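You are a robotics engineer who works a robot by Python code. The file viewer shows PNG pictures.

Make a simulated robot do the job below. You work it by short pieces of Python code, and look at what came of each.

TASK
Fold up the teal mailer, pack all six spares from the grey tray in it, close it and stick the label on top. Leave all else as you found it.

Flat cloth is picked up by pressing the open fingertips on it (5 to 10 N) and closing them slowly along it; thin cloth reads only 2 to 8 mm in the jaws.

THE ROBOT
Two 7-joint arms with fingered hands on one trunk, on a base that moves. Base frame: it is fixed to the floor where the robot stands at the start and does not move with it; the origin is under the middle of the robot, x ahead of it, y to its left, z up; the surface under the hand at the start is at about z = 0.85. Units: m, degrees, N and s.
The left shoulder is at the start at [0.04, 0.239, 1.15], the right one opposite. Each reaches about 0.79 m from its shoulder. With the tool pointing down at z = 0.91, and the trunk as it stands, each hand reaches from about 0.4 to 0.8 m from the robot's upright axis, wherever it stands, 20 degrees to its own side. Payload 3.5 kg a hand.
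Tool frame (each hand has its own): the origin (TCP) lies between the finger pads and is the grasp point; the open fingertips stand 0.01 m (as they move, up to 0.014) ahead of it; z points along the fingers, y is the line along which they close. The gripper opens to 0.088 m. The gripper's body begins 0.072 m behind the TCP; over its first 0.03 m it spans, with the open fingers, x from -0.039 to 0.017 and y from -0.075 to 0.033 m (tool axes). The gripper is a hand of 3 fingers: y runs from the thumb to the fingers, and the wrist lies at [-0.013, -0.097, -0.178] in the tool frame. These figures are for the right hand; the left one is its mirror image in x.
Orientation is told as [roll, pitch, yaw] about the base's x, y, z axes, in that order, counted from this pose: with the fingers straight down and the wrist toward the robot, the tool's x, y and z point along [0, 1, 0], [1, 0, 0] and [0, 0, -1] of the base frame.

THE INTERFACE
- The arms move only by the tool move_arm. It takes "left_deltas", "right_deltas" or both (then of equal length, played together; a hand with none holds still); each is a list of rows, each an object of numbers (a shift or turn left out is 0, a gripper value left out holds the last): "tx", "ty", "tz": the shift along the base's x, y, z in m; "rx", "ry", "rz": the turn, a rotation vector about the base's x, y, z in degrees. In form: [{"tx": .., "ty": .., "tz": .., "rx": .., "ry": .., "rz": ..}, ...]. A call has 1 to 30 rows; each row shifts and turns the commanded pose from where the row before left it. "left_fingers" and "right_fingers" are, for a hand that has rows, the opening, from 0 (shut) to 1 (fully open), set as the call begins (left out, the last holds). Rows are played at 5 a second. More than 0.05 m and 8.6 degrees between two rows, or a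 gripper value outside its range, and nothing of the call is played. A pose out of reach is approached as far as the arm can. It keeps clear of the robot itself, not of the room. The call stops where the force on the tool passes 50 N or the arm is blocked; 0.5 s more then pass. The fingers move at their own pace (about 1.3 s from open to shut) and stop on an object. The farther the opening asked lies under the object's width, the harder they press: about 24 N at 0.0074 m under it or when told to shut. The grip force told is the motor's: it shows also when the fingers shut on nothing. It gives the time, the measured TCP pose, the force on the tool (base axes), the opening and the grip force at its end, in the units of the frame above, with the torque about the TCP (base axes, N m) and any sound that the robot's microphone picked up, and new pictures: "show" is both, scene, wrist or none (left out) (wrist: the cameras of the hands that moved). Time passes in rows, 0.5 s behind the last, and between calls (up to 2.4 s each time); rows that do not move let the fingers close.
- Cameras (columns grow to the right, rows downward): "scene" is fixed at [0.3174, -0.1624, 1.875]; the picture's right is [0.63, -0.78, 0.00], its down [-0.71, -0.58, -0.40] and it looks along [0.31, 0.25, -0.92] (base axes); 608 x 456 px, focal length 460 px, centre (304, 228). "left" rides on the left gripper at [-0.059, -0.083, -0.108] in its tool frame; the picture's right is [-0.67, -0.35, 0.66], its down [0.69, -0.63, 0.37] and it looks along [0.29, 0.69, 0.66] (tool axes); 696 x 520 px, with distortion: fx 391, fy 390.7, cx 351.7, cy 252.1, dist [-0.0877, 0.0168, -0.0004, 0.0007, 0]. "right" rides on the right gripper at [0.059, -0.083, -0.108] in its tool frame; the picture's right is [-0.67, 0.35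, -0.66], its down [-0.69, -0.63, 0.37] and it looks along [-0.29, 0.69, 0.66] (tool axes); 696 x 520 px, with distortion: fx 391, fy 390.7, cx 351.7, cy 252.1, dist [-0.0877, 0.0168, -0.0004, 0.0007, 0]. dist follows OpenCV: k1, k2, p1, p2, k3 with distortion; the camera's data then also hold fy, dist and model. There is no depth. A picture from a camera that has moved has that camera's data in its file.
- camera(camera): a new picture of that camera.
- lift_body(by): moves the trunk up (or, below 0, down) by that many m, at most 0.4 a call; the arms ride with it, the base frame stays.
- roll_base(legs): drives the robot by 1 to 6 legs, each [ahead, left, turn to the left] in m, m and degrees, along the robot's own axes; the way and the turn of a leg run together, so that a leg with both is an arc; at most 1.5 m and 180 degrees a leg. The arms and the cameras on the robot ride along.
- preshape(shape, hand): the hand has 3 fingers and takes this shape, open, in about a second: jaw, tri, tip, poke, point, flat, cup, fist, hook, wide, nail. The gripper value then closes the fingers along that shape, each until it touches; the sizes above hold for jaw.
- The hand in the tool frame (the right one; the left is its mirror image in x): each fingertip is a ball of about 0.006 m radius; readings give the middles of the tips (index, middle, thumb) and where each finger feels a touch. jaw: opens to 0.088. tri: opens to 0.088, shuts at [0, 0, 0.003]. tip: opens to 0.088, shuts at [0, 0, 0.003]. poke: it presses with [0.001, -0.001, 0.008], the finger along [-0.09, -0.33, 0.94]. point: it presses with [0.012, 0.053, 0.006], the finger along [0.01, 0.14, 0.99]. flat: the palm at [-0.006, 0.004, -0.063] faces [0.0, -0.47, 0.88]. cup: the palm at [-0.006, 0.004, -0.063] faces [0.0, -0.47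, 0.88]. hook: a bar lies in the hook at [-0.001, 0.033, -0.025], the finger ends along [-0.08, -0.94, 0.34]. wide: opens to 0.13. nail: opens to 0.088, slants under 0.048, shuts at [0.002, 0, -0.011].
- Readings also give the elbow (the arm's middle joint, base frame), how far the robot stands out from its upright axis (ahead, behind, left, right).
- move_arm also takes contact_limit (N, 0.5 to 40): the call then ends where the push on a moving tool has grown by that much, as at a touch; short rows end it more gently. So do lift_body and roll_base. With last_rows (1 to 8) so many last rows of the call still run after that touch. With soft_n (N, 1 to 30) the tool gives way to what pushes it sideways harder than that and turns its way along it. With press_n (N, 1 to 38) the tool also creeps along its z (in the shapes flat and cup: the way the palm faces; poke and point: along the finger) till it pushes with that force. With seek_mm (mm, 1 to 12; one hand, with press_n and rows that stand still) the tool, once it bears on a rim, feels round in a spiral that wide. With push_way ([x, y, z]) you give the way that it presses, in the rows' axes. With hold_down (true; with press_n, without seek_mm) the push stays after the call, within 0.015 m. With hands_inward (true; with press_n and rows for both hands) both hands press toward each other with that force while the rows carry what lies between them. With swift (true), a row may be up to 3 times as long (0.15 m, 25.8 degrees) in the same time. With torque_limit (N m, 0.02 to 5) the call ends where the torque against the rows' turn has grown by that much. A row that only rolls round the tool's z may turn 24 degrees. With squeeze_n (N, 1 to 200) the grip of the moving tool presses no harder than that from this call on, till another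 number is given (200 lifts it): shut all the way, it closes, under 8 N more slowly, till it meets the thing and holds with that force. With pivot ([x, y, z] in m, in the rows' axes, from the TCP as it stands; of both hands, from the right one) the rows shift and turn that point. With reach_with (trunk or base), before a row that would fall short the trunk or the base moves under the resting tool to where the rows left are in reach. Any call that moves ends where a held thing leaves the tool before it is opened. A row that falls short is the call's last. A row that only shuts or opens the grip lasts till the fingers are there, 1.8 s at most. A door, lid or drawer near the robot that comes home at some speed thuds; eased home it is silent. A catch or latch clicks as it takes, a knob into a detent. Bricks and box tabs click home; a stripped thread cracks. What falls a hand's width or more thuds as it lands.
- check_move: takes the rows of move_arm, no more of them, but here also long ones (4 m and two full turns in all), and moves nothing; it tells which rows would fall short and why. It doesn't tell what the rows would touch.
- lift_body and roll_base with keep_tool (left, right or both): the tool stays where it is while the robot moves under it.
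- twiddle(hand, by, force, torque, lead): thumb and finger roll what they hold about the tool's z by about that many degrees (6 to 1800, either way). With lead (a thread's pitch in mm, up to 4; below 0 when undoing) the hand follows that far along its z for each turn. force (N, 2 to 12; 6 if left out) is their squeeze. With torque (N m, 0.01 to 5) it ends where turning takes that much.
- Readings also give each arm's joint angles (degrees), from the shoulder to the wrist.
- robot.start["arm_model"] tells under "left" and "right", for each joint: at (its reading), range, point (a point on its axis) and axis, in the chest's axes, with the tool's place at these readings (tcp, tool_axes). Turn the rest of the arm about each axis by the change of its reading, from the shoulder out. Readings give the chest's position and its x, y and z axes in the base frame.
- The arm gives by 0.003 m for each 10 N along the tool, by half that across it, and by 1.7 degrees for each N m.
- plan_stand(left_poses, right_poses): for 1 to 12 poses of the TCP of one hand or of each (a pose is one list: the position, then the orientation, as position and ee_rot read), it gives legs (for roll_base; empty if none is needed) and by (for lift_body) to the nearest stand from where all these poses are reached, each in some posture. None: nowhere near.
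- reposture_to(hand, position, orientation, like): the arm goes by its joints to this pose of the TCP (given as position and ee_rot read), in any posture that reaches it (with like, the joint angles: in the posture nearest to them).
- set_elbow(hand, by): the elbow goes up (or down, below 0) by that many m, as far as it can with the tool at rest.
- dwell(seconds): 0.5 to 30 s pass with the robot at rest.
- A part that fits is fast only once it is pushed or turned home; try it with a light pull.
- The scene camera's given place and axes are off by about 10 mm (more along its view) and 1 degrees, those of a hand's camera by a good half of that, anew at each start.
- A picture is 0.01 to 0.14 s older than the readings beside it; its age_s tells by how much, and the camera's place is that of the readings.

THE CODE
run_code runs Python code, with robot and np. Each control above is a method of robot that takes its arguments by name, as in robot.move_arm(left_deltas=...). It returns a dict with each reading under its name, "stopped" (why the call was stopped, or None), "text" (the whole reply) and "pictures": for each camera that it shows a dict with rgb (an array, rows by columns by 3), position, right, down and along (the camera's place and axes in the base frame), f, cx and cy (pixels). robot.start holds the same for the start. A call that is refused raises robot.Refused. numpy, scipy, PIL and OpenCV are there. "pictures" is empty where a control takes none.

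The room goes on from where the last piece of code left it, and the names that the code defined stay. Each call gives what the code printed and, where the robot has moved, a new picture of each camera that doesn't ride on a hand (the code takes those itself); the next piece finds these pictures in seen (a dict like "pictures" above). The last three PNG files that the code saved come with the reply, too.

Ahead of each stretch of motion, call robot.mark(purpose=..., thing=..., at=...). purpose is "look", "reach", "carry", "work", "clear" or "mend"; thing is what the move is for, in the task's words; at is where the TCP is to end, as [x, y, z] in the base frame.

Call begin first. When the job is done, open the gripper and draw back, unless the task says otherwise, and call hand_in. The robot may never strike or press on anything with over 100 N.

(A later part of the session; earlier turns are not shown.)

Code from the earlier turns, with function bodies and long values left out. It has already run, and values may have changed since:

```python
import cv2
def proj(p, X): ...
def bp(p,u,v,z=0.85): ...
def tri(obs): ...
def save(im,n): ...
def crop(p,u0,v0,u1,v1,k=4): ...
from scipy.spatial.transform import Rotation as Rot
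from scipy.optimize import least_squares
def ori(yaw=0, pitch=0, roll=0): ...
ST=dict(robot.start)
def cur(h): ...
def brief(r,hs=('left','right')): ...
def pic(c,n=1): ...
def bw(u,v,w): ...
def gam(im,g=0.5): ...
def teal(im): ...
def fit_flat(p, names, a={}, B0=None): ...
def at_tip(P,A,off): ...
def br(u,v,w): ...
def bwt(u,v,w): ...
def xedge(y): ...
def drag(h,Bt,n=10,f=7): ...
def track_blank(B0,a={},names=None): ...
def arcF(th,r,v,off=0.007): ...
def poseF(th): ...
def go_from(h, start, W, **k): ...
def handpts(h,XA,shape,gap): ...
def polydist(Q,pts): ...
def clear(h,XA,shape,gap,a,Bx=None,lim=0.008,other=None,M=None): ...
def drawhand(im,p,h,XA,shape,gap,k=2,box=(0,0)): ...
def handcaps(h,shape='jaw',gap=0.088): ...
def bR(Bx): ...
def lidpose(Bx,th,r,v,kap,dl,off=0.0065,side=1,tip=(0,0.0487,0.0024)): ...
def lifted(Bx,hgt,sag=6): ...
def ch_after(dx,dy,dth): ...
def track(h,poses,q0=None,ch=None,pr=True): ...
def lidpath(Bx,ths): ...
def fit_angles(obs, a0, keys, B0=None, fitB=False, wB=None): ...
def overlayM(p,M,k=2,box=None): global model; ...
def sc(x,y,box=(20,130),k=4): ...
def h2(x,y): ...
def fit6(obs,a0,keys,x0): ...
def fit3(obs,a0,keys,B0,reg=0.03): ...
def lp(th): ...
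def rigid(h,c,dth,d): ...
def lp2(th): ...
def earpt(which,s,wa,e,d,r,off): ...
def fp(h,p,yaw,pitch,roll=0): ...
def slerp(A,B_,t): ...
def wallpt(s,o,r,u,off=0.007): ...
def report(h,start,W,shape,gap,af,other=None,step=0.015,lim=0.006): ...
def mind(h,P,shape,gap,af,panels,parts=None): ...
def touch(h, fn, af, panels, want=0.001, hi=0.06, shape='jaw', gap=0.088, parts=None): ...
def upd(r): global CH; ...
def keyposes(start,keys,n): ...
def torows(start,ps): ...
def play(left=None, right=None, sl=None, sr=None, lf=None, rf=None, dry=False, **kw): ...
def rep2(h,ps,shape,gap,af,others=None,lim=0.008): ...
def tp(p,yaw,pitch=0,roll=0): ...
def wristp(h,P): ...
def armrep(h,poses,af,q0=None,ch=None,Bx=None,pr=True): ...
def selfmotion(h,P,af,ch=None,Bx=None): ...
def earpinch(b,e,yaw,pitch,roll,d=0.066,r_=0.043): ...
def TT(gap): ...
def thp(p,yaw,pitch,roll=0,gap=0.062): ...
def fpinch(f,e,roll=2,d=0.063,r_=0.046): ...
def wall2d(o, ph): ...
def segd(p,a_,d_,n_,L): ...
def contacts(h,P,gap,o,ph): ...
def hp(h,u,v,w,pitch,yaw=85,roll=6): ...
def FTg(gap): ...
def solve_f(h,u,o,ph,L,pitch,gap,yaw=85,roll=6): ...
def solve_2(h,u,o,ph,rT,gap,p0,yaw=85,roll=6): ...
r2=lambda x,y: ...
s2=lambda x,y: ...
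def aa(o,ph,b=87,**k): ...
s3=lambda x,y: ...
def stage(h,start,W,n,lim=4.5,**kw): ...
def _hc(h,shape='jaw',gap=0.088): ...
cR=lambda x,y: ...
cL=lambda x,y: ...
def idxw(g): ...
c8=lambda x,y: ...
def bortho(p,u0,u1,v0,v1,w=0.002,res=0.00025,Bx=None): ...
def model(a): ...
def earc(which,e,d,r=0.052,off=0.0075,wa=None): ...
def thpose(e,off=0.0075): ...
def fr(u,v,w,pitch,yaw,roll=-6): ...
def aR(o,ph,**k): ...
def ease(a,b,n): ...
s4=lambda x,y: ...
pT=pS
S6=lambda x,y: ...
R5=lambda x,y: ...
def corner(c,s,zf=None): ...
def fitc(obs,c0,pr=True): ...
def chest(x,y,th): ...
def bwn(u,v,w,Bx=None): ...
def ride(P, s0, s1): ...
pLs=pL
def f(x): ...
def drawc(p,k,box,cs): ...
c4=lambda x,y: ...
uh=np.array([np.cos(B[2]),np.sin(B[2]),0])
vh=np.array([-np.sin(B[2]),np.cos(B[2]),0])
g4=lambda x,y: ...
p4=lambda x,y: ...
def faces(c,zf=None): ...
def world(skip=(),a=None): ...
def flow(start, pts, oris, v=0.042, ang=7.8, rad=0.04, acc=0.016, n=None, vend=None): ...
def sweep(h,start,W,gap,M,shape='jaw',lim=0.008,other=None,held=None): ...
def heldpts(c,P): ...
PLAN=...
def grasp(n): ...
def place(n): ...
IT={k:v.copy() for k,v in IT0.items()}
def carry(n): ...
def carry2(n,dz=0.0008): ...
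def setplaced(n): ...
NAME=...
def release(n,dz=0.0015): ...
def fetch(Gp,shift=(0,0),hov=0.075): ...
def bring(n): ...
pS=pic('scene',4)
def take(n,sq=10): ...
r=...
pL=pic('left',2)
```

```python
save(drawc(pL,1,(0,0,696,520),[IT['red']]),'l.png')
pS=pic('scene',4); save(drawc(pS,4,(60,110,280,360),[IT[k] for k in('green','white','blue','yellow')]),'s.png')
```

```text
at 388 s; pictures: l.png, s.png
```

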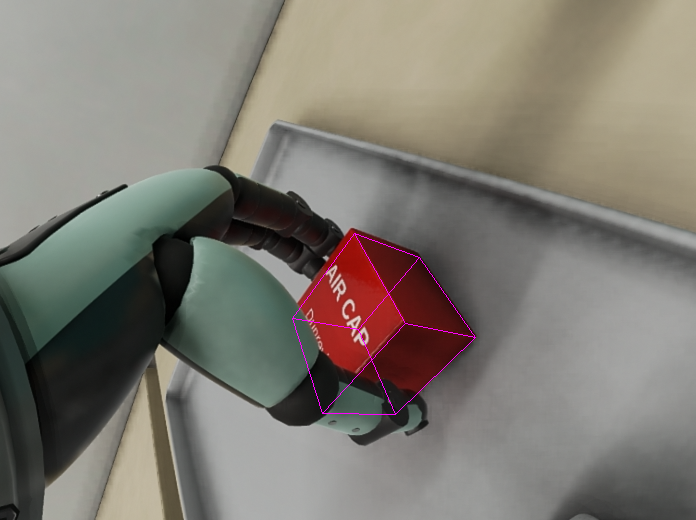

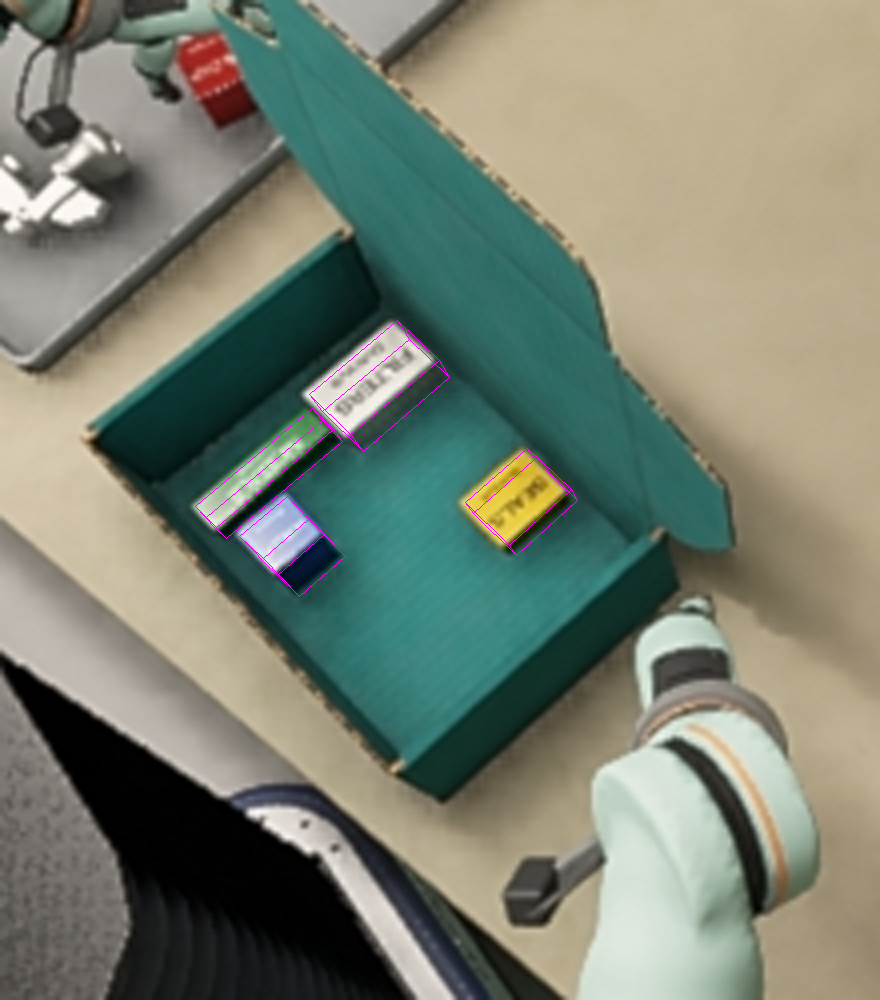

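```python
PLAN['red']['uv']=(0.060,0.023)
if take('red'):
    r=bring('red')
pL=pic('left',2); save(drawc(pL,1,(0,0,696,520),[IT[k] for k in('red','white','yellow')]),'l.png')
pR=pic('right',2); save(drawc(pR,2,(0,0,696,300),[IT[k] for k in('red','white','yellow')]),'r.png')
```

```text
t 389.5 stopped: None
  left [0.5576, 0.6781, 0.8783] [10.2, -0.1, -18.9] F [-0.7, 0.6, -0.4] gap 0.0424 grip 10.0 q [40, 81, -44, 117, 63, -69, 66]
  | left_mean force: [0.06, -0.09, 0.05]
  | left_touch: [[-0.0052, 0.0235, 0.0028], [0.0088, 0.0226, 0.0031], [0.0001, -0.0249, 0.0021]]
  | right_mean force: [-0.34, -0.01, 0.19]
  | left joints allow a turn about the tool's z of: [280.0, -70.0]
  rows 17 {'ttip/white': (7, 17), 'held/back': (7, 17), 'itip/yellow': (6, 17), 'mtip/yellow': (7, 17)}
left rows 17 max step 0.039 7.6
t 393.3 stopped: None
  left [0.4651, 0.373, 0.8814] [9.8, 0.0, -94.7] F [-0.5, 0.2, -0.3] gap 0.0414 grip 10.5 q [60, 43, -54, 108, 88, -71, 2]
  | left_touch: [[-0.0053, 0.0231, 0.0031], [0.0096, 0.0224, 0.0035], [-0.0006, -0.0248, 0.003]]
  | left joints allow a turn about the tool's z of: [240.0, -130.0]
   miss left [0.6 1.1 2.1] 0.2
at 393 s; pictures: scene, l.png, r.png
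```

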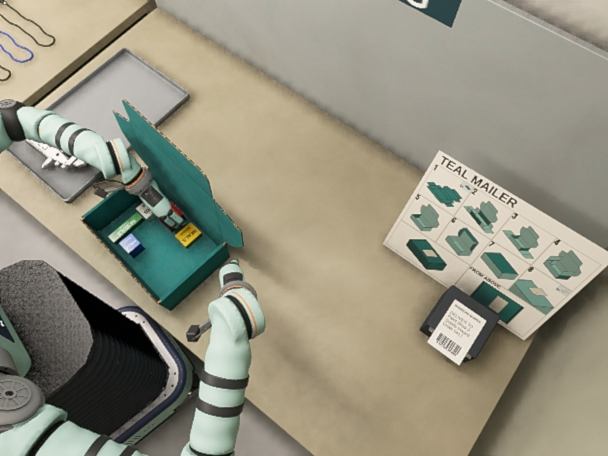

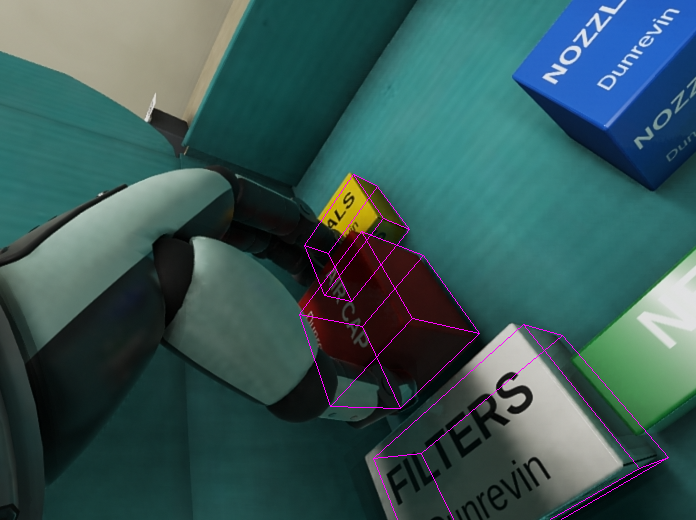

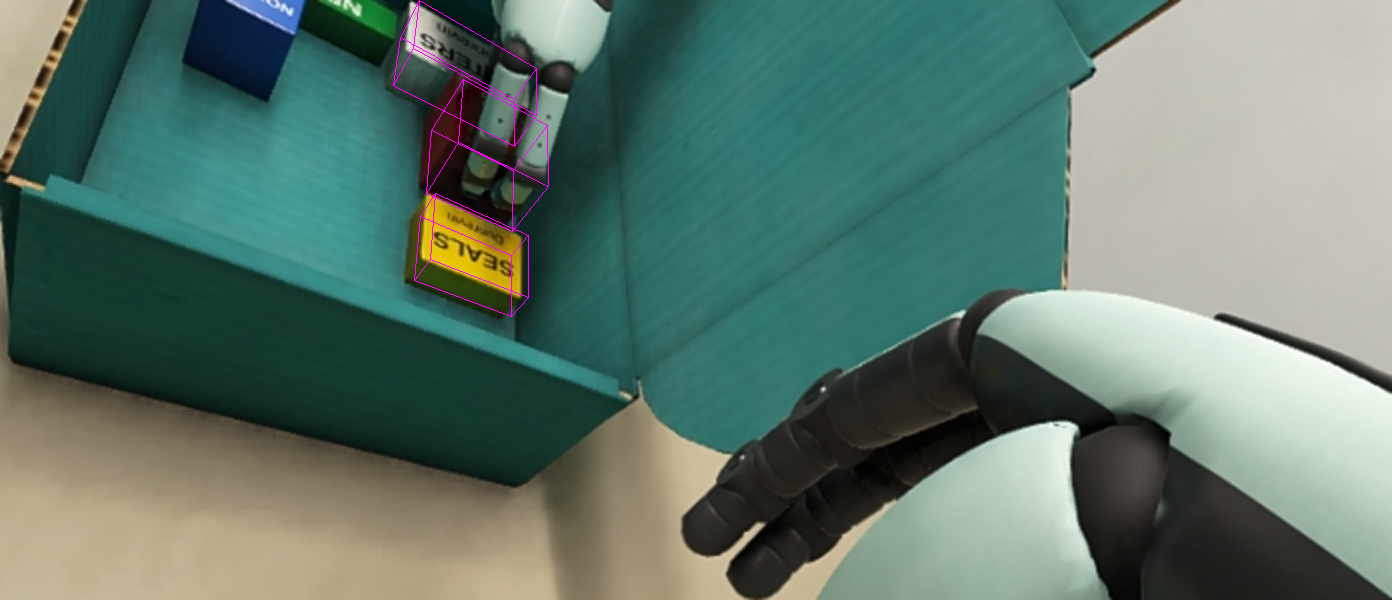

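```python
robot.mark(purpose='clear',thing=NAME['red'],at=(cur('left')[0]+[0,0,0.1]).round(4).tolist())
r=upd(robot.move_arm(left_deltas=[dict(tz=-0.0025)],left_fingers=0.051/0.088)); brief(r,['left'])
S=cur('left'); top=S[0]-0.012*uh; top[2]=0.972; end=bw(0.035,0.12,0); end[2]=0.985
W=flow(S,[top,end],[(0.45,S[1]),(1,ori(-72,0,4))],rad=0.025); sweep('left',S,W,0.051,world())
r=play(left=W)
stand=(-0.13,0.33,-5)
s_now=ST['robot x, y, heading']; th=np.radians(s_now[2]); d=np.array(stand[:2])-s_now[:2]
leg=[float(d[0]*np.cos(th)+d[1]*np.sin(th)),float(-d[0]*np.sin(th)+d[1]*np.cos(th)),float(stand[2]-s_now[2])]; print(leg)
for h,sh,g in(('left','jaw',0.051),('right','wide',0.039)):
    Wr=[ride(cur(h),s_now,np.array(s_now)+(np.array(stand)-s_now)*f) for f in np.linspace(0.1,1,10)]; sweep(h,cur(h),Wr,g,world(),shape=sh,lim=0.02); print(Wr[-1][0].round(3))
robot.mark(purpose='reach',thing='silver spray gun spare',at=ride(cur('left'),s_now,stand)[0].round(3).tolist())
r=upd(robot.roll_base(legs=[leg])); brief(r); print(r['robot x, y, heading'])
pS=pic('scene',4); save(drawc(pS,4,(0,100,260,360),[IT[k] for k in IT]),'s.png')
pL=pic('left',2); save(cv2.resize(gam(pL['rgb'],0.8),None,fx=1.6,fy=1.6,interpolation=cv2.INTER_CUBIC),'l.png')
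```

```text
t 394.0 stopped: None
  left [0.465, 0.3738, 0.8793] [9.8, 0.0, -94.7] F [-0.9, 0.6, -0.5] gap 0.0457 grip 0.0 q [60, 43, -54, 108, 88, -70, 2]
  | left_touch: [-, -, [-0.0003, -0.0249, 0.0026]]
  | left joints allow a turn about the tool's z of: [240.0, -130.0]
  rows 7 {'mtip/red': (1, 1), 'idx/red': (4, 1), 'itip/red': (1, 1), 'ttip/red': (4, 1), 'ttip/white': (4, 1)}
left rows 7 max step 0.04 7.8
t 395.8 stopped: None
  left [0.4495, 0.4691, 0.9844] [4.3, -0.2, -72.2] F [0.5, 0.6, 0.7] gap 0.0508 grip 0.0 q [64, 67, -46, 128, 98, -76, 34]
  | left joints allow a turn about the tool's z of: [100.0, -90.0]
   miss left [-0.2 -1.3 -0.6] 0.4
[-0.1046362108944959, -0.13347176993522855, 7.0]
  rows 10 {}
[0.312 0.415 0.984]
  rows 10 {}
[0.319 0.028 1.03 ]
t 397.8 stopped: None
  left [0.319, 0.4069, 0.9834] [4.3, -0.1, -64.8] F [-0.3, 0.2, -0.7] gap 0.0508 grip 0.1 q [64, 67, -46, 128, 98, -76, 33]
  right [0.3292, 0.0187, 1.0304] [0.2, -0.1, 57.5] F [0.7, 0.2, 0.1] gap 0.0386 grip 0.1 q [48, 74, -19, 108, 128, -91, 5]
[-0.1181, 0.3214, -4.5]
at 398 s; pictures: scene, s.png, l.png
```

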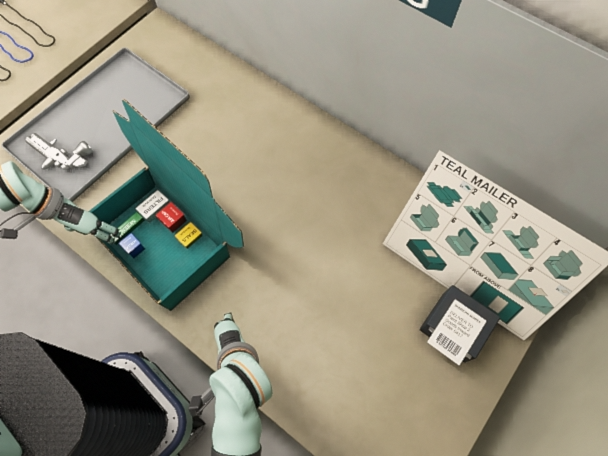

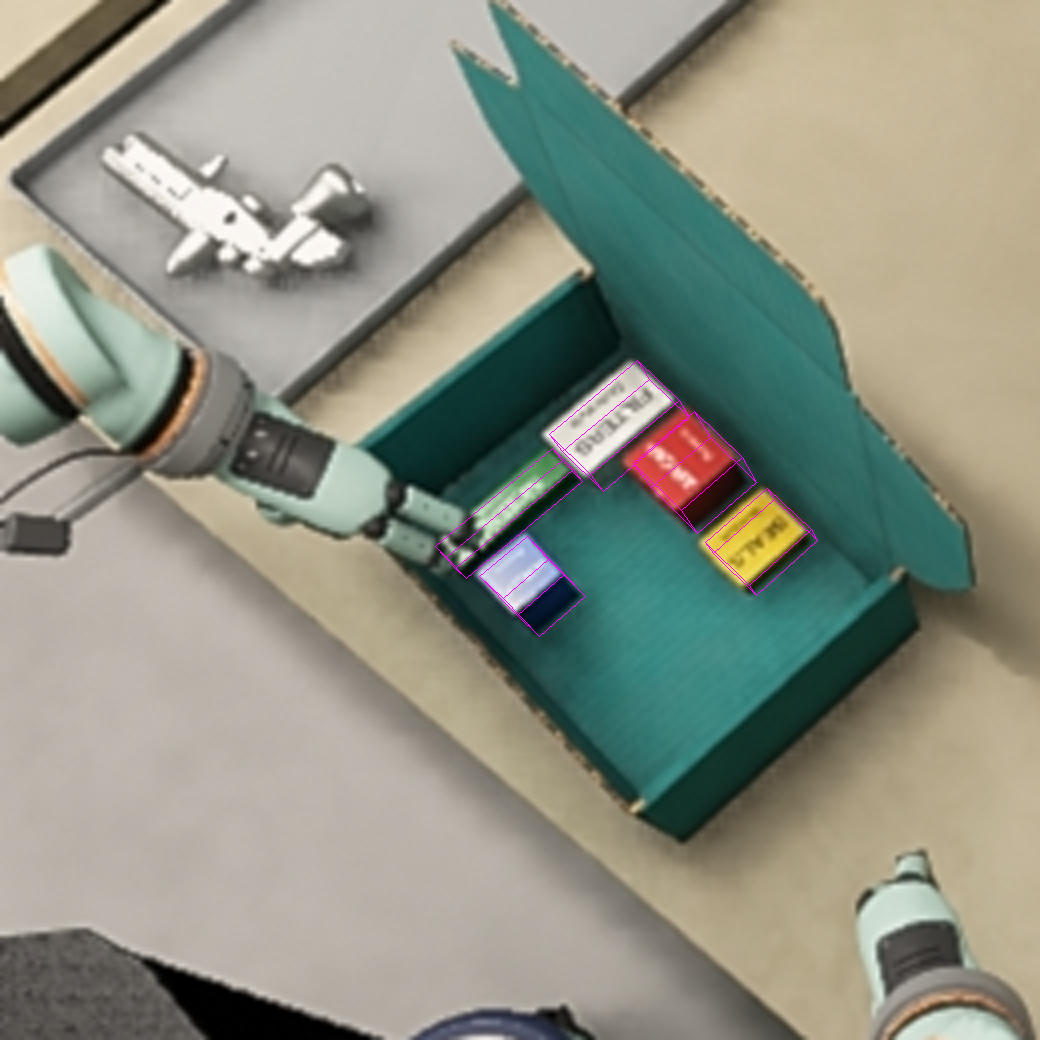

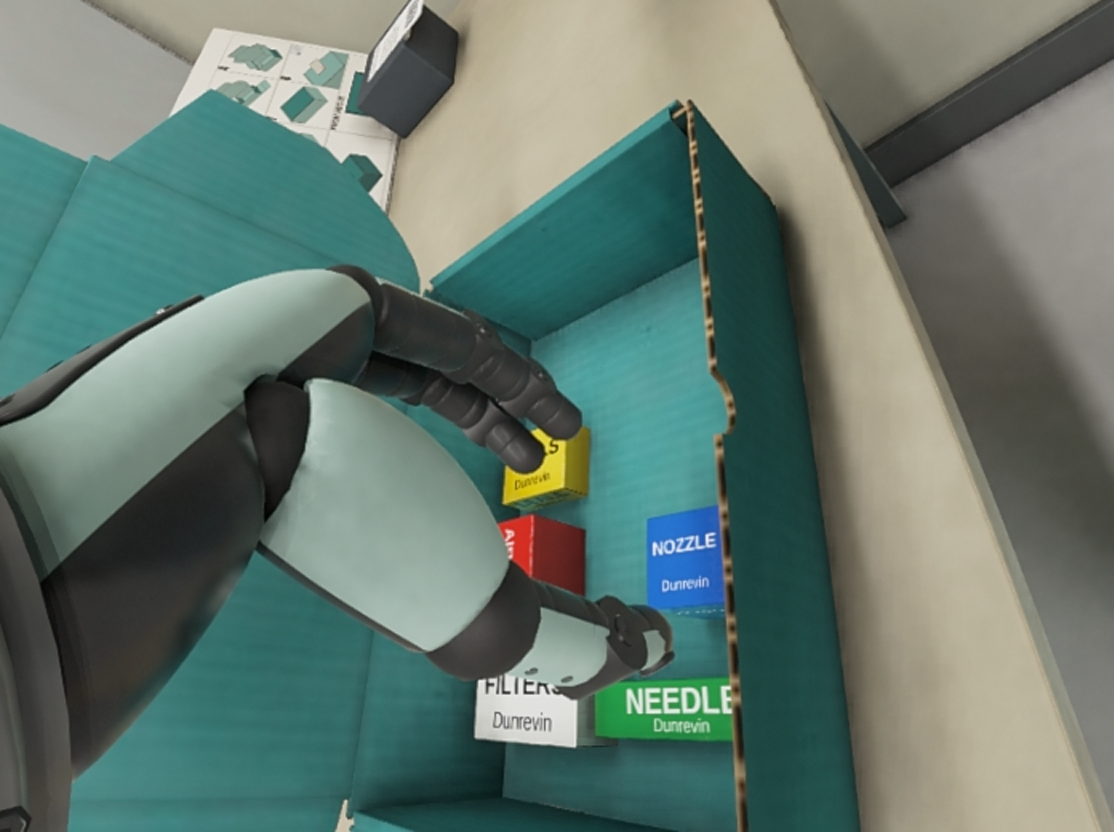

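```python
GUN=np.array([(0.380,0.842),(0.410,0.842),(0.414,0.786),(0.435,0.780),(0.415,0.776),(0.415,0.768),(0.420,0.745),(0.427,0.743),(0.427,0.732),(0.42,0.731),(0.414,0.702),(0.438,0.702),(0.44,0.712),(0.476,0.718),(0.482,0.70),(0.476,0.678),(0.445,0.682),(0.441,0.665),(0.43,0.660),(0.408,0.675),(0.398,0.684),(0.385,0.697),(0.380,0.717),(0.388,0.731),(0.353,0.735),(0.36,0.747),(0.380,0.751)])
GUN3=np.c_[GUN,np.full(len(GUN),0.867)]
Gg=(np.array([0.398,0.759,0.8665]),ori(-3))
hov=(Gg[0]+[0,0,0.05],Gg[1])
W=flow(cur('left'),[Gg[0]+[-0.005,-0.01,0.115],hov[0]],[(0.8,Gg[1])],rad=0.06,v=0.046); sweep('left',cur('left'),W,0.054,world(),lim=0.02)
rows=torows(cur('left'),W+[Gg]); print(robot.check_move(left_deltas=rows)['text'][:300])
robot.mark(purpose='reach',thing='silver spray gun spare',at=Gg[0].round(4).tolist())
r=play(left=W,lf=0.054/0.088)
def drawp(p,k,box,polys,dots=()):
    im=np.ascontiguousarray(crop(p,*box,k))
    for Q in polys:
        uv=np.clip((proj(p,Q)+.5-box[:2])*k,-1e4,1e4); cv2.polylines(im,[uv.round().astype(np.int32)],True,(255,0,255),1)
    for X in dots:
        ring=X+0.006*np.array([[np.cos(t),np.sin(t),0] for t in np.linspace(0,6.28,16)])
        uv=np.clip((proj(p,ring)+.5-box[:2])*k,-1e4,1e4); cv2.polylines(im,[uv.round().astype(np.int32)],True,(0,0,255),2)
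    return im
pL=pic('left',3); pLg=pL
tg=Gg[0]+np.array(ST['left_fingertips'])@Gg[1].T
save(drawp(pL,3,(300,150,696,520),[GUN3],tg),'l.png')
save(drawp(pLs,4,(350,300,560,520),[GUN3],tg),'l2.png')
```

```text
rows 13 {}
every row is in reach
left fingertips at the last pose, as now bent (base frame): [[0.43, 0.753, 0.865], [0.432, 0.768, 0.864], [0.366, 0.761, 0.866]]
left rows 13 max step 0.038 7.3
t 401.0 stopped: None
  left [0.4015, 0.7619, 0.9172] [0.2, 0.0, -2.9] F [0.2, 0.4, 0.2] gap 0.053 grip 0.0 q [32, 100, -41, 103, 89, -41, 39]
  | left joints allow a turn about the tool's z of: [0.0, -90.0]
   miss left [3.5 2.9 0.7] 0.2
at 401 s; pictures: scene, l.png, l2.png
```

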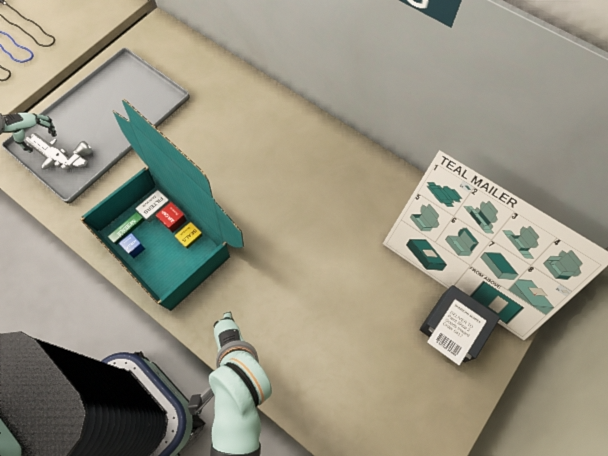

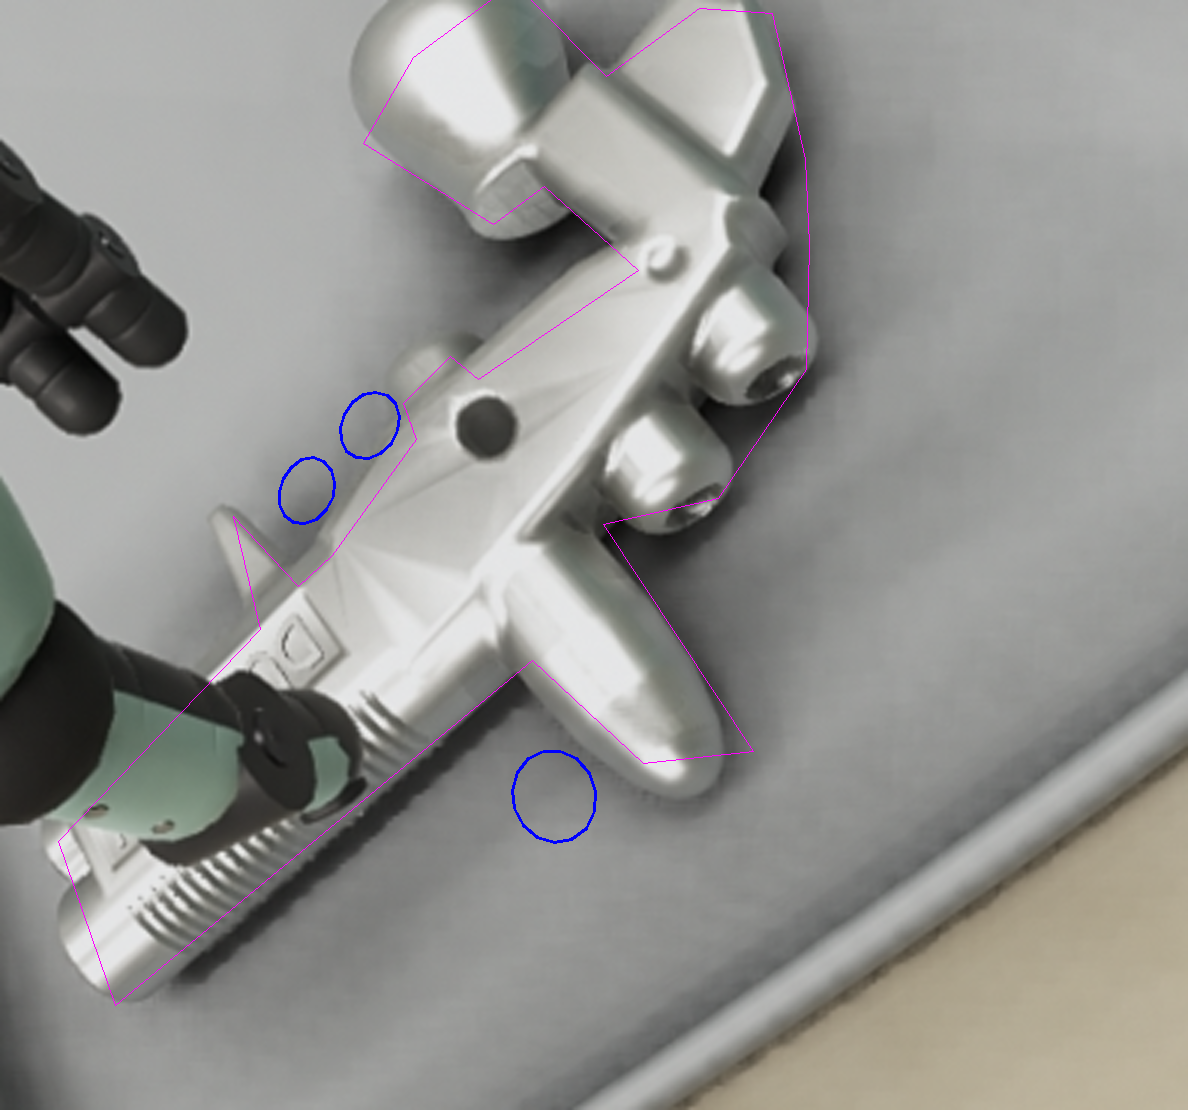

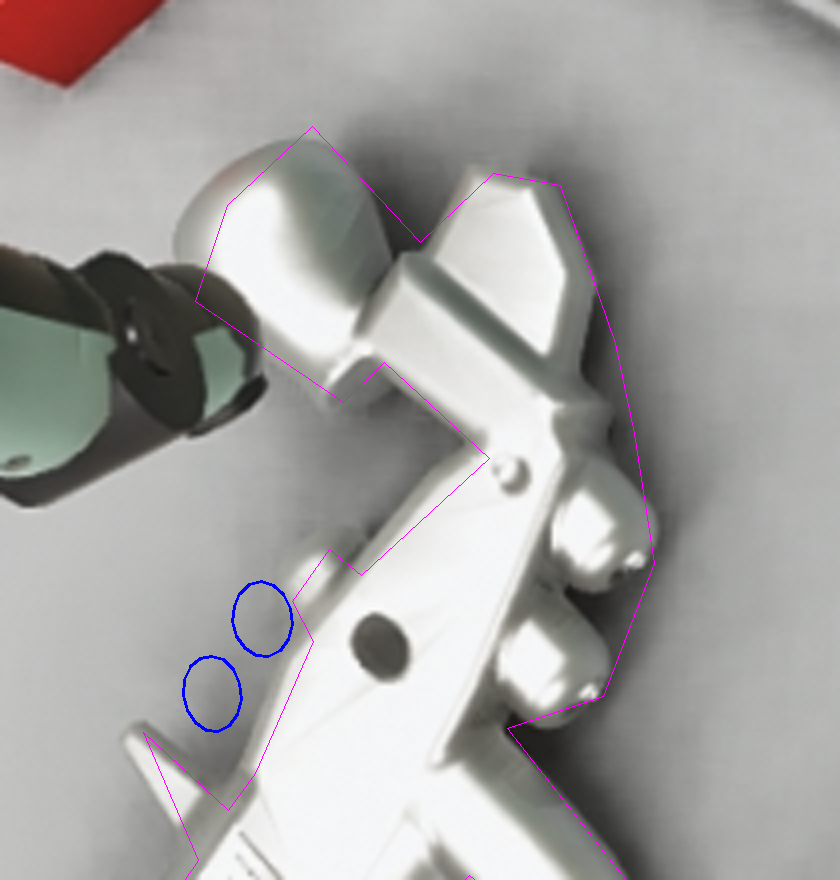

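```python
k3=lambda x,y:sc(x,y,(300,150),3); k4=lambda x,y:sc(x,y,(350,300),4)
for nm,a,b in (('spur',(220,512),(135,727)),('hole',(486,427),(381,647)),('knob2',(703,507),(590,692)),('knob1',(790,378),(635,560)),('pin',(663,258),(510,474))):
    X,res=tri([(pLg,*k3(*a)),(pLs,*k4(*b))]); print(nm,X.round(4),np.round(res,4))
Gg=(np.array([0.3995,0.7595,0.8675]),ori(-3))
W=flow(cur('left'),[Gg[0]],[(1,Gg[1])],v=0.025,acc=0.01)
robot.mark(purpose='reach',thing='silver spray gun spare',at=Gg[0].round(4).tolist())
r=play(left=W)
if not r['stopped'] and np.linalg.norm(r['left_force'])<4:
    r=upd(robot.move_arm(left_deltas=[{}],left_fingers=0,squeeze_n=200)); brief(r,['left'])
pL=pic('left',2); save(drawp(pL,2,(0,0,696,520),[GUN3]),'l.png')
```

```text
spur [0.4367 0.7809 0.8677] [0.0006 0.0006]
hole [0.4067 0.7333 0.8765] [0. 0.]
knob2 [0.3834 0.7198 0.8602] [0.0002 0.0002]
knob1 [0.3881 0.6992 0.8629] [0.0006 0.0006]
pin [0.4053 0.6989 0.8785] [0.0001 0.0001]
left rows 4 max step 0.019 0.1
t 402.9 stopped: None
  left [0.3963, 0.756, 0.8685] [-0.1, -0.1, -3.2] F [-0.2, 0.7, 0.1] gap 0.053 grip 0.0 q [28, 95, -43, 102, 80, -37, 42]
  | left joints allow a turn about the tool's z of: [0.0, -90.0]
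   miss left [-3.2 -3.5  1. ] 0.2
t 404.6 stopped: None
  left [0.3967, 0.7575, 0.8687] [0.1, 0.0, -3.2] F [0.4, 0.2, 0.1] gap 0.0274 grip 20.1 q [28, 95, -43, 102, 80, -37, 43]
  | left_mean force: [0.37, -0.27, 0.16]
  | left_touch: [[-0.0052, 0.016, 0.0024], [0.009, 0.0137, 0.0031], [-0.0011, -0.0168, 0.0016]]
  | right_mean force: [0.08, -0.03, 0.0]
  | left joints allow a turn about the tool's z of: [0.0, -90.0]
at 405 s; pictures: scene, l.png
```

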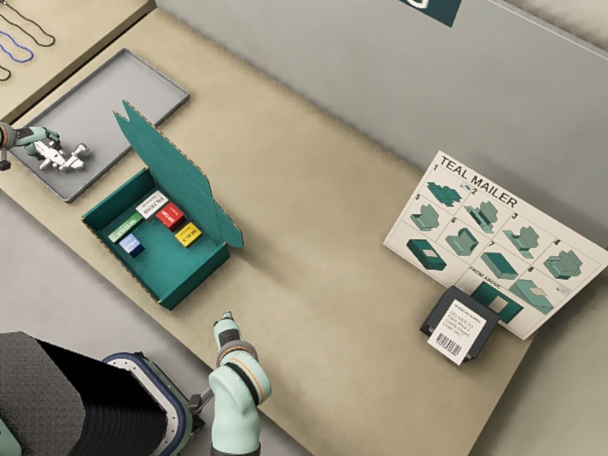

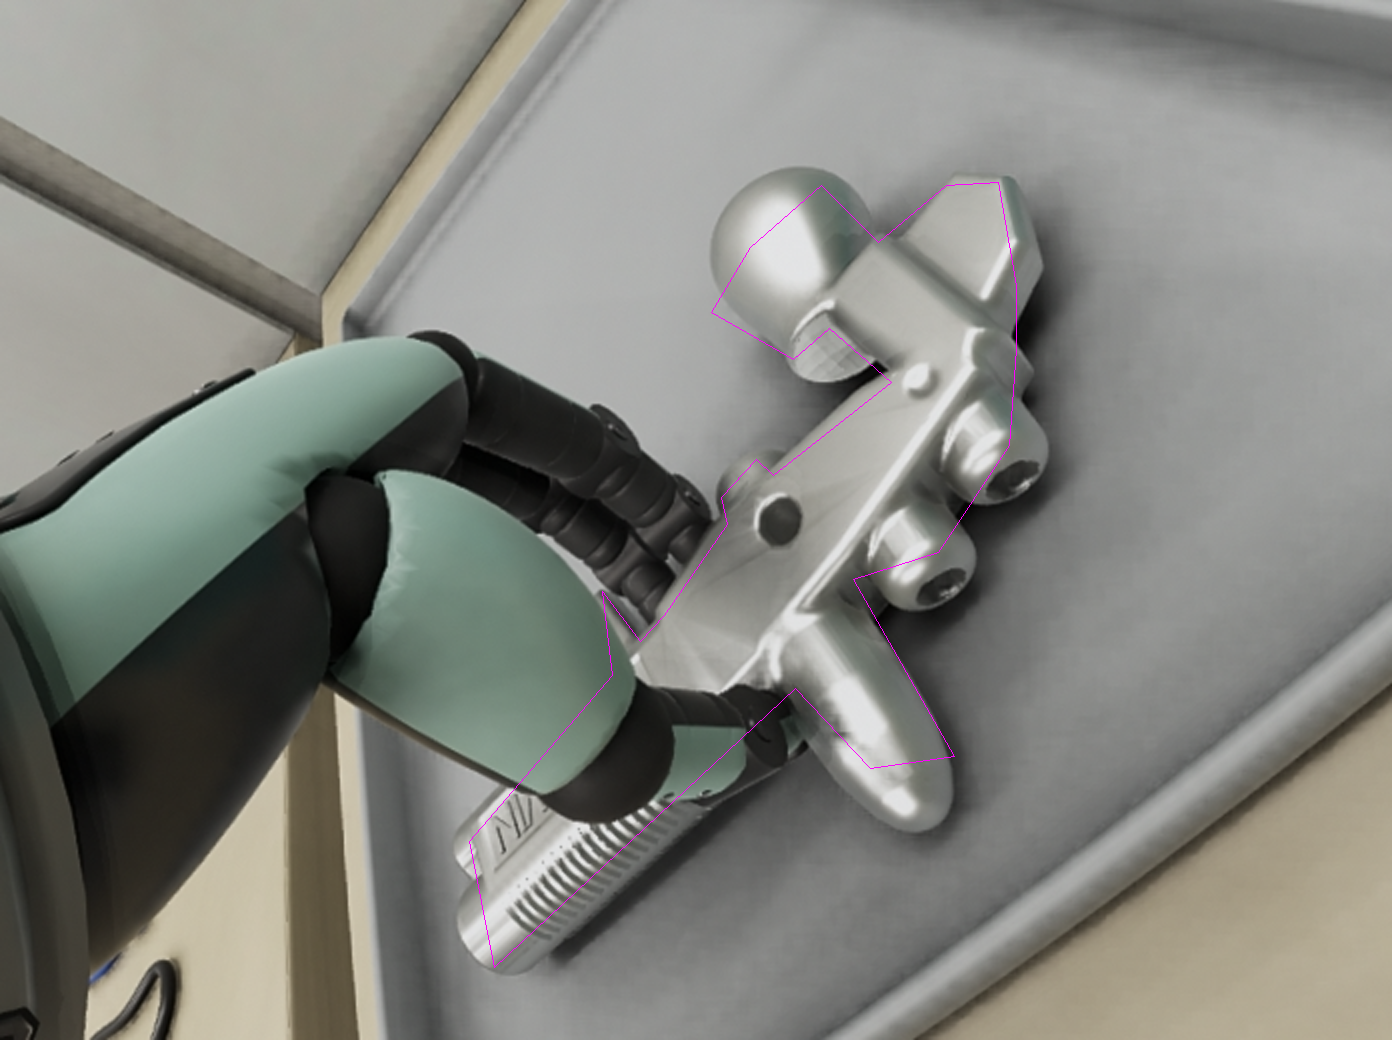

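```python
Sg=cur('left'); pL0=pL
robot.mark(purpose='carry',thing='silver spray gun spare',at=bw(-0.008,-0.02,0.018).round(4).tolist())
r=upd(robot.move_arm(left_deltas=[dict(tz=0.004),dict(tz=0.01),dict(tz=0.016,ty=-0.002),dict(tz=0.012,ty=-0.002)])); brief(r,['left']); print(r['left_wrist_torque'])
pL=pic('left',2); save(np.hstack([pL0['rgb'],pL['rgb']]),'l.png')
```

```text
t 405.9 stopped: None
  left [0.3975, 0.7544, 0.9113] [0.1, 0.0, -3.2] F [0.2, 0.0, -3.3] gap 0.0228 grip 24.2 q [31, 100, -41, 105, 86, -40, 42]
  | left_touch: [[-0.0061, 0.0147, 0.0034], [0.0096, 0.0152, 0.0036], [0.0, -0.0165, 0.0015]]
  | left joints allow a turn about the tool's z of: [0.0, -90.0]
[0.02, 0.0, 0.01]
at 406 s; pictures: scene, l.png
```

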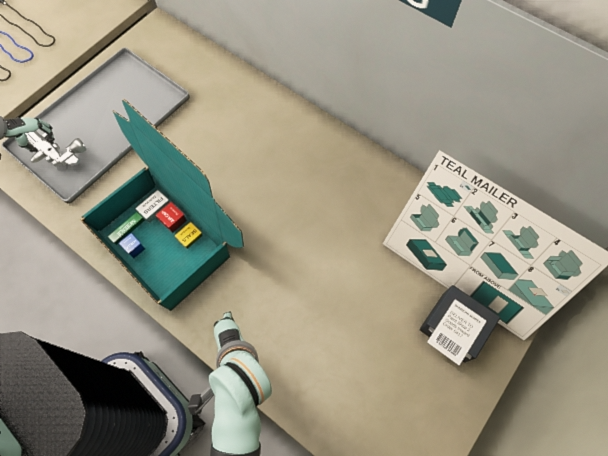

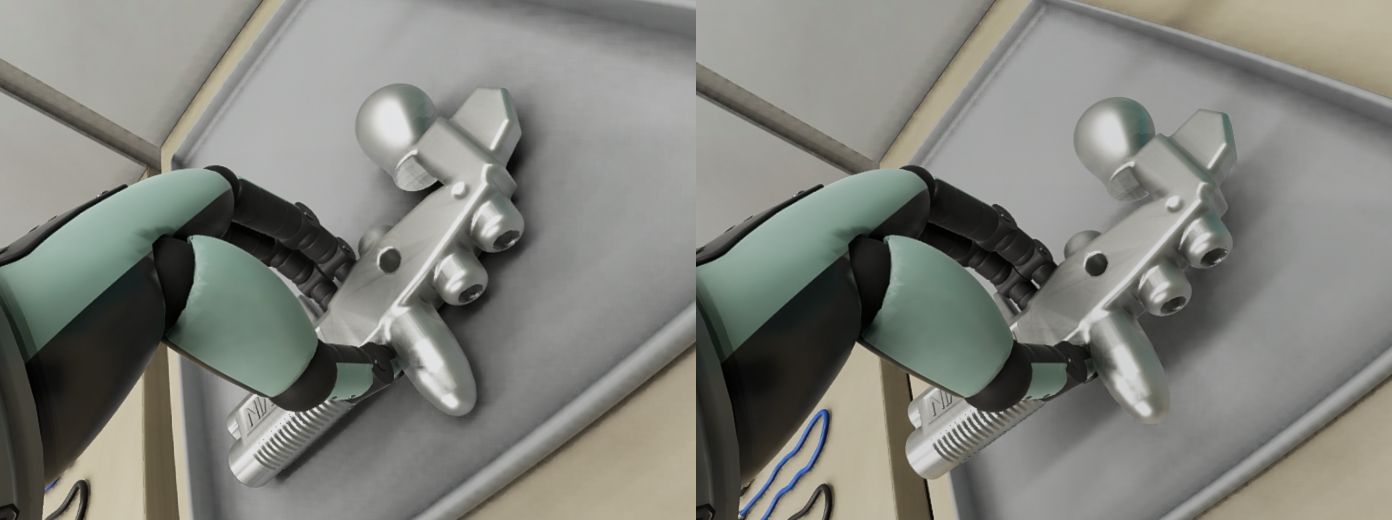

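```python
pLh=pic('left',3); pSh=pic('scene',6)
save(crop(pLg,300,110,620,500,3),'a.png'); save(crop(pLh,190,80,560,490,3),'b.png')
save(np.hstack([crop(pSh,10,110,110,190,6),crop(pT,10,110,110,190,6)]),'c.png')
```

```text
at 406 s; pictures: a.png, b.png, c.png
```

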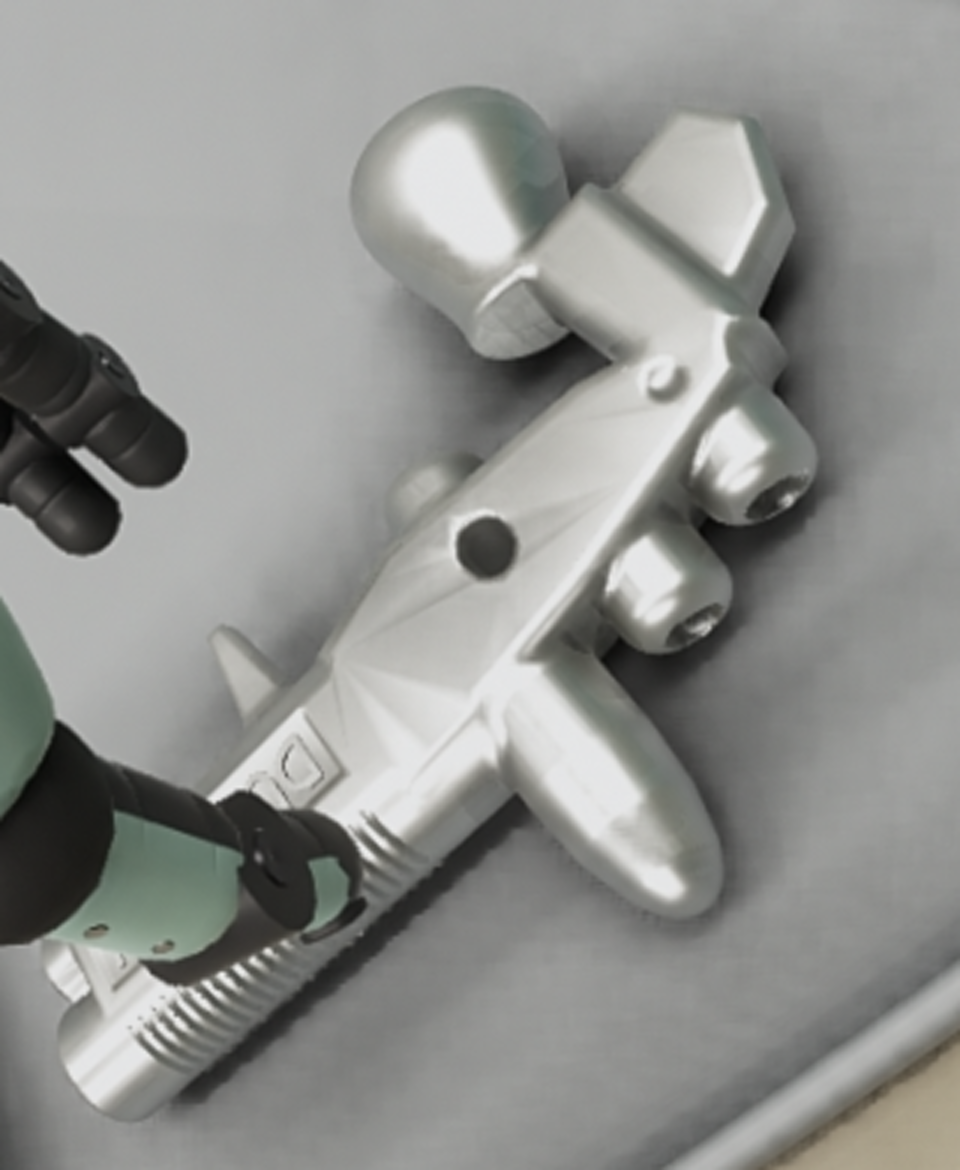

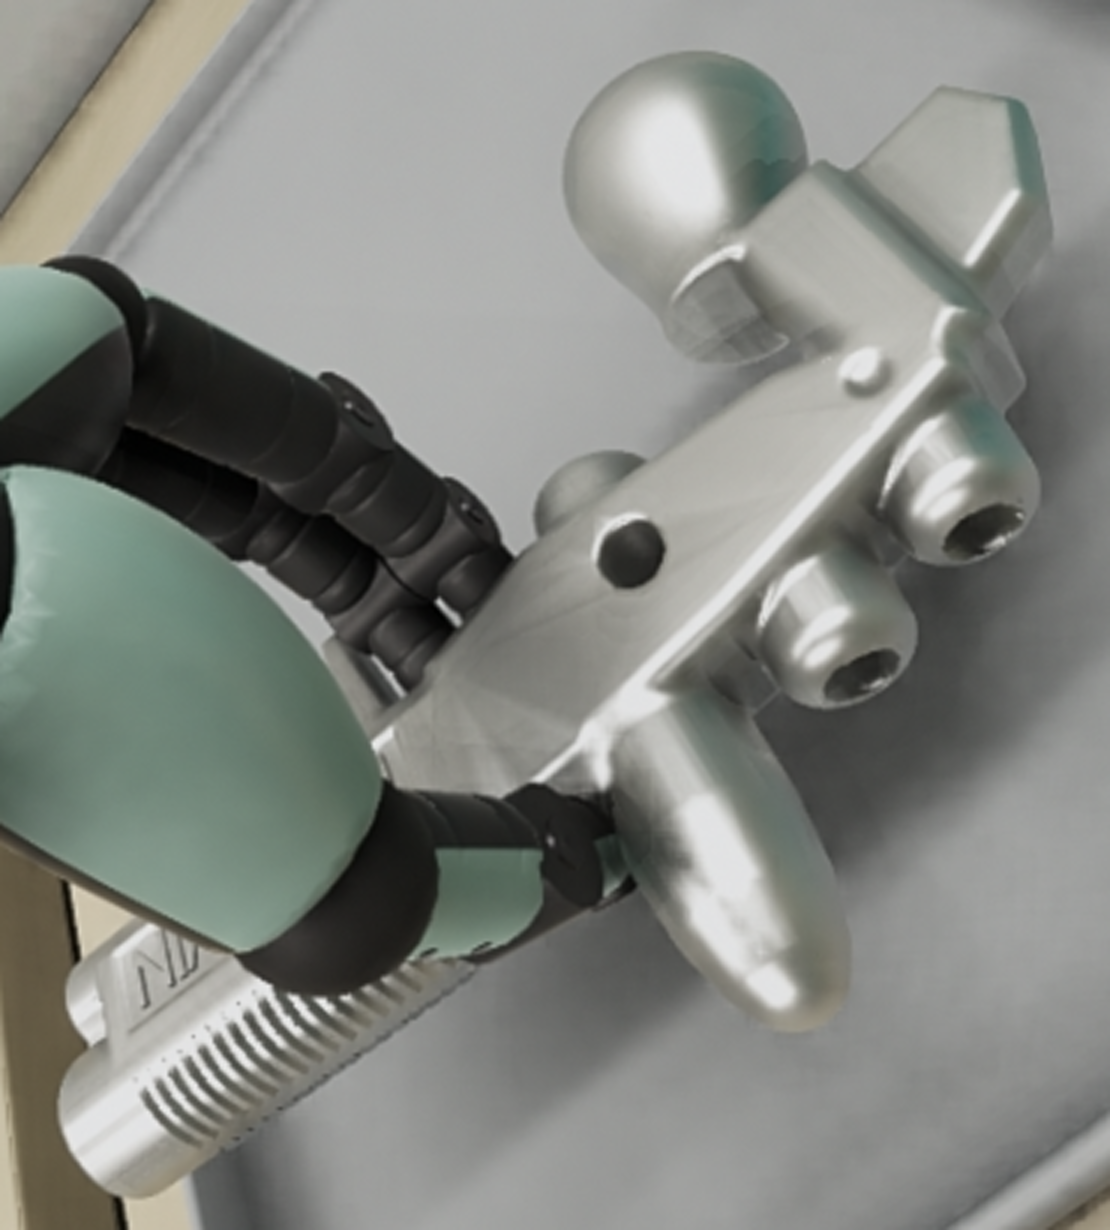

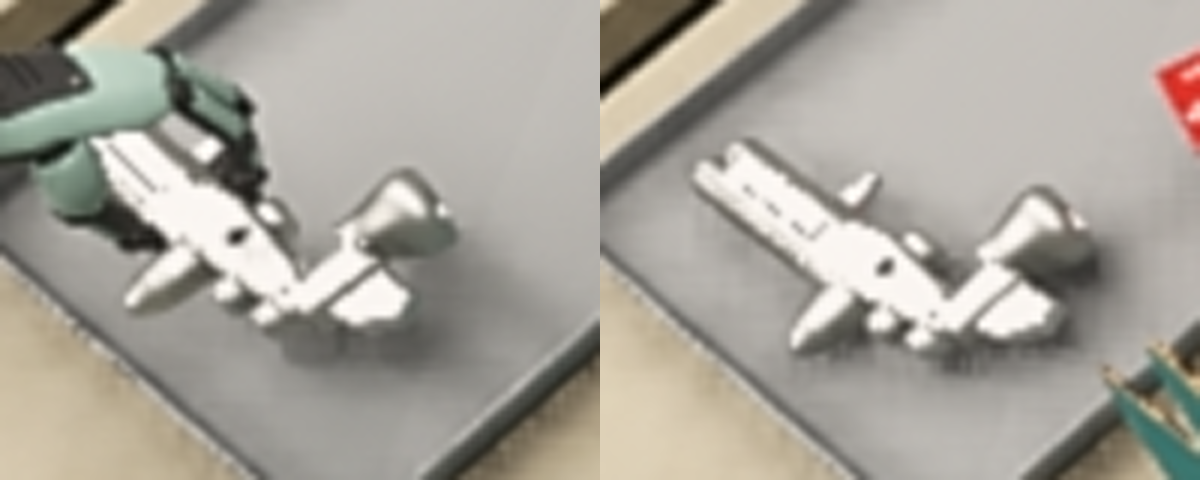

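```python
ka=lambda x,y:sc(x,y,(300,110),3); kb=lambda x,y:sc(x,y,(190,80),3); kc=lambda x,y:sc(x,y,(10,110),6)
F=[dict(a=(486,547),b=(631,553),s=(381,647),c=(237,236),t=(284,266),z=.8765),dict(a=(661,378),b=(863,369),s=(510,474),z=.878),dict(a=(778,497),b=(984,531),z=.863),dict(a=(697,626),b=(862,676),z=.861),
   dict(a=(678,113),b=(943,88),s=(472,170),z=.874),dict(a=(742,122),b=(1010,100),s=(528,190),z=.874),dict(a=(762,203),b=(1022,192),s=(565,272),z=.873),dict(a=(727,277),b=(966,268),s=(548,350),z=.873),
   dict(a=(590,185),b=(821,161),s=(408,255),z=.88),dict(a=(112,992),b=(128,1034),z=.873),dict(a=(136,1032),b=(143,1095),z=.871),dict(a=(688,893),b=(797,1005),c=(135,300),t=(198,343),z=.858),dict(a=(462,195),b=(686,172),s=(290,240),c=(418,207),t=(453,225),z=.873)]
C0=np.array([0.398,0.757,0.867])
def Tg(x,P): return Rot.from_rotvec(x[3:6]).apply(P-C0)+C0+x[:3]
def f(x):
    out=[]
    for i,o in enumerate(F):
        P=x[6+3*i:9+3*i][None]; Q=Tg(x,P); w=0.4 if i>=11 else 1
        out+=[w*(proj(pLg,P)[0]-ka(*o['a'])),w*(proj(pLh,Q)[0]-kb(*o['b'])),[(P[0,2]-o['z'])/0.003]]
        if 's' in o: out.append(w*(proj(pLs,P)[0]-k4(*o['s'])))
        if 'c' in o: out.append(2*((proj(pSh,Q)[0]-kc(*o['c']))-(proj(pT,P)[0]-kc(*o['t']))))
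    return np.concatenate(out)
x0=np.r_[0,0,0.042,0,0,0,np.concatenate([bp(pLg,*ka(*o['a']),o['z']) for o in F])]
s=least_squares(f,x0,x_scale=[.001]*3+[.01]*3+[.001]*(3*len(F))); xg=s.x[:6]
print('shift',xg[:3].round(4),'rot',np.degrees(xg[3:]).round(1),'rms',np.sqrt(np.mean(s.fun**2)).round(2)); FP=s.x[6:].reshape(-1,3); print(FP.round(4))
GUN=np.array([(0.381,0.840),(0.409,0.840),(0.414,0.786),(0.437,0.781),(0.415,0.776),(0.415,0.768),(0.420,0.745),(0.427,0.743),(0.427,0.732),(0.42,0.731),(0.414,0.702),(0.438,0.702),(0.44,0.712),(0.465,0.719),(0.481,0.712),(0.482,0.70),(0.476,0.678),(0.445,0.680),(0.439,0.661),(0.425,0.658),(0.408,0.673),(0.396,0.684),(0.386,0.692),(0.382,0.717),(0.388,0.731),(0.354,0.735),(0.358,0.748),(0.381,0.752)])
GUN3=np.c_[GUN,0.867+0.16*(GUN[:,0]-0.415)*1.0]
save(drawp(pLh,2,(0,0,696,520),[Tg(xg,GUN3)]),'b.png'); save(drawp(pLg,3,(300,110,620,500),[GUN3]),'a.png')
```

```text
shift [-0.005  -0.0026  0.0401] rot [ 7.2  1.8 -4.7] rms 0.45
[[0.4067 0.7334 0.8764]
 [0.4056 0.6992 0.8784]
 [0.3885 0.7    0.8638]
 [0.3831 0.7203 0.8627]
 [0.4408 0.6661 0.8735]
 [0.4302 0.6628 0.8741]
 [0.419  0.6704 0.8714]
 [0.414  0.6818 0.8721]
 [0.4403 0.684  0.8772]
 [0.3955 0.8285 0.8726]
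 [0.3879 0.829  0.8703]
 [0.3581 0.7456 0.8583]
 [0.4635 0.697  0.873 ]]
at 406 s; pictures: b.png, a.png
```

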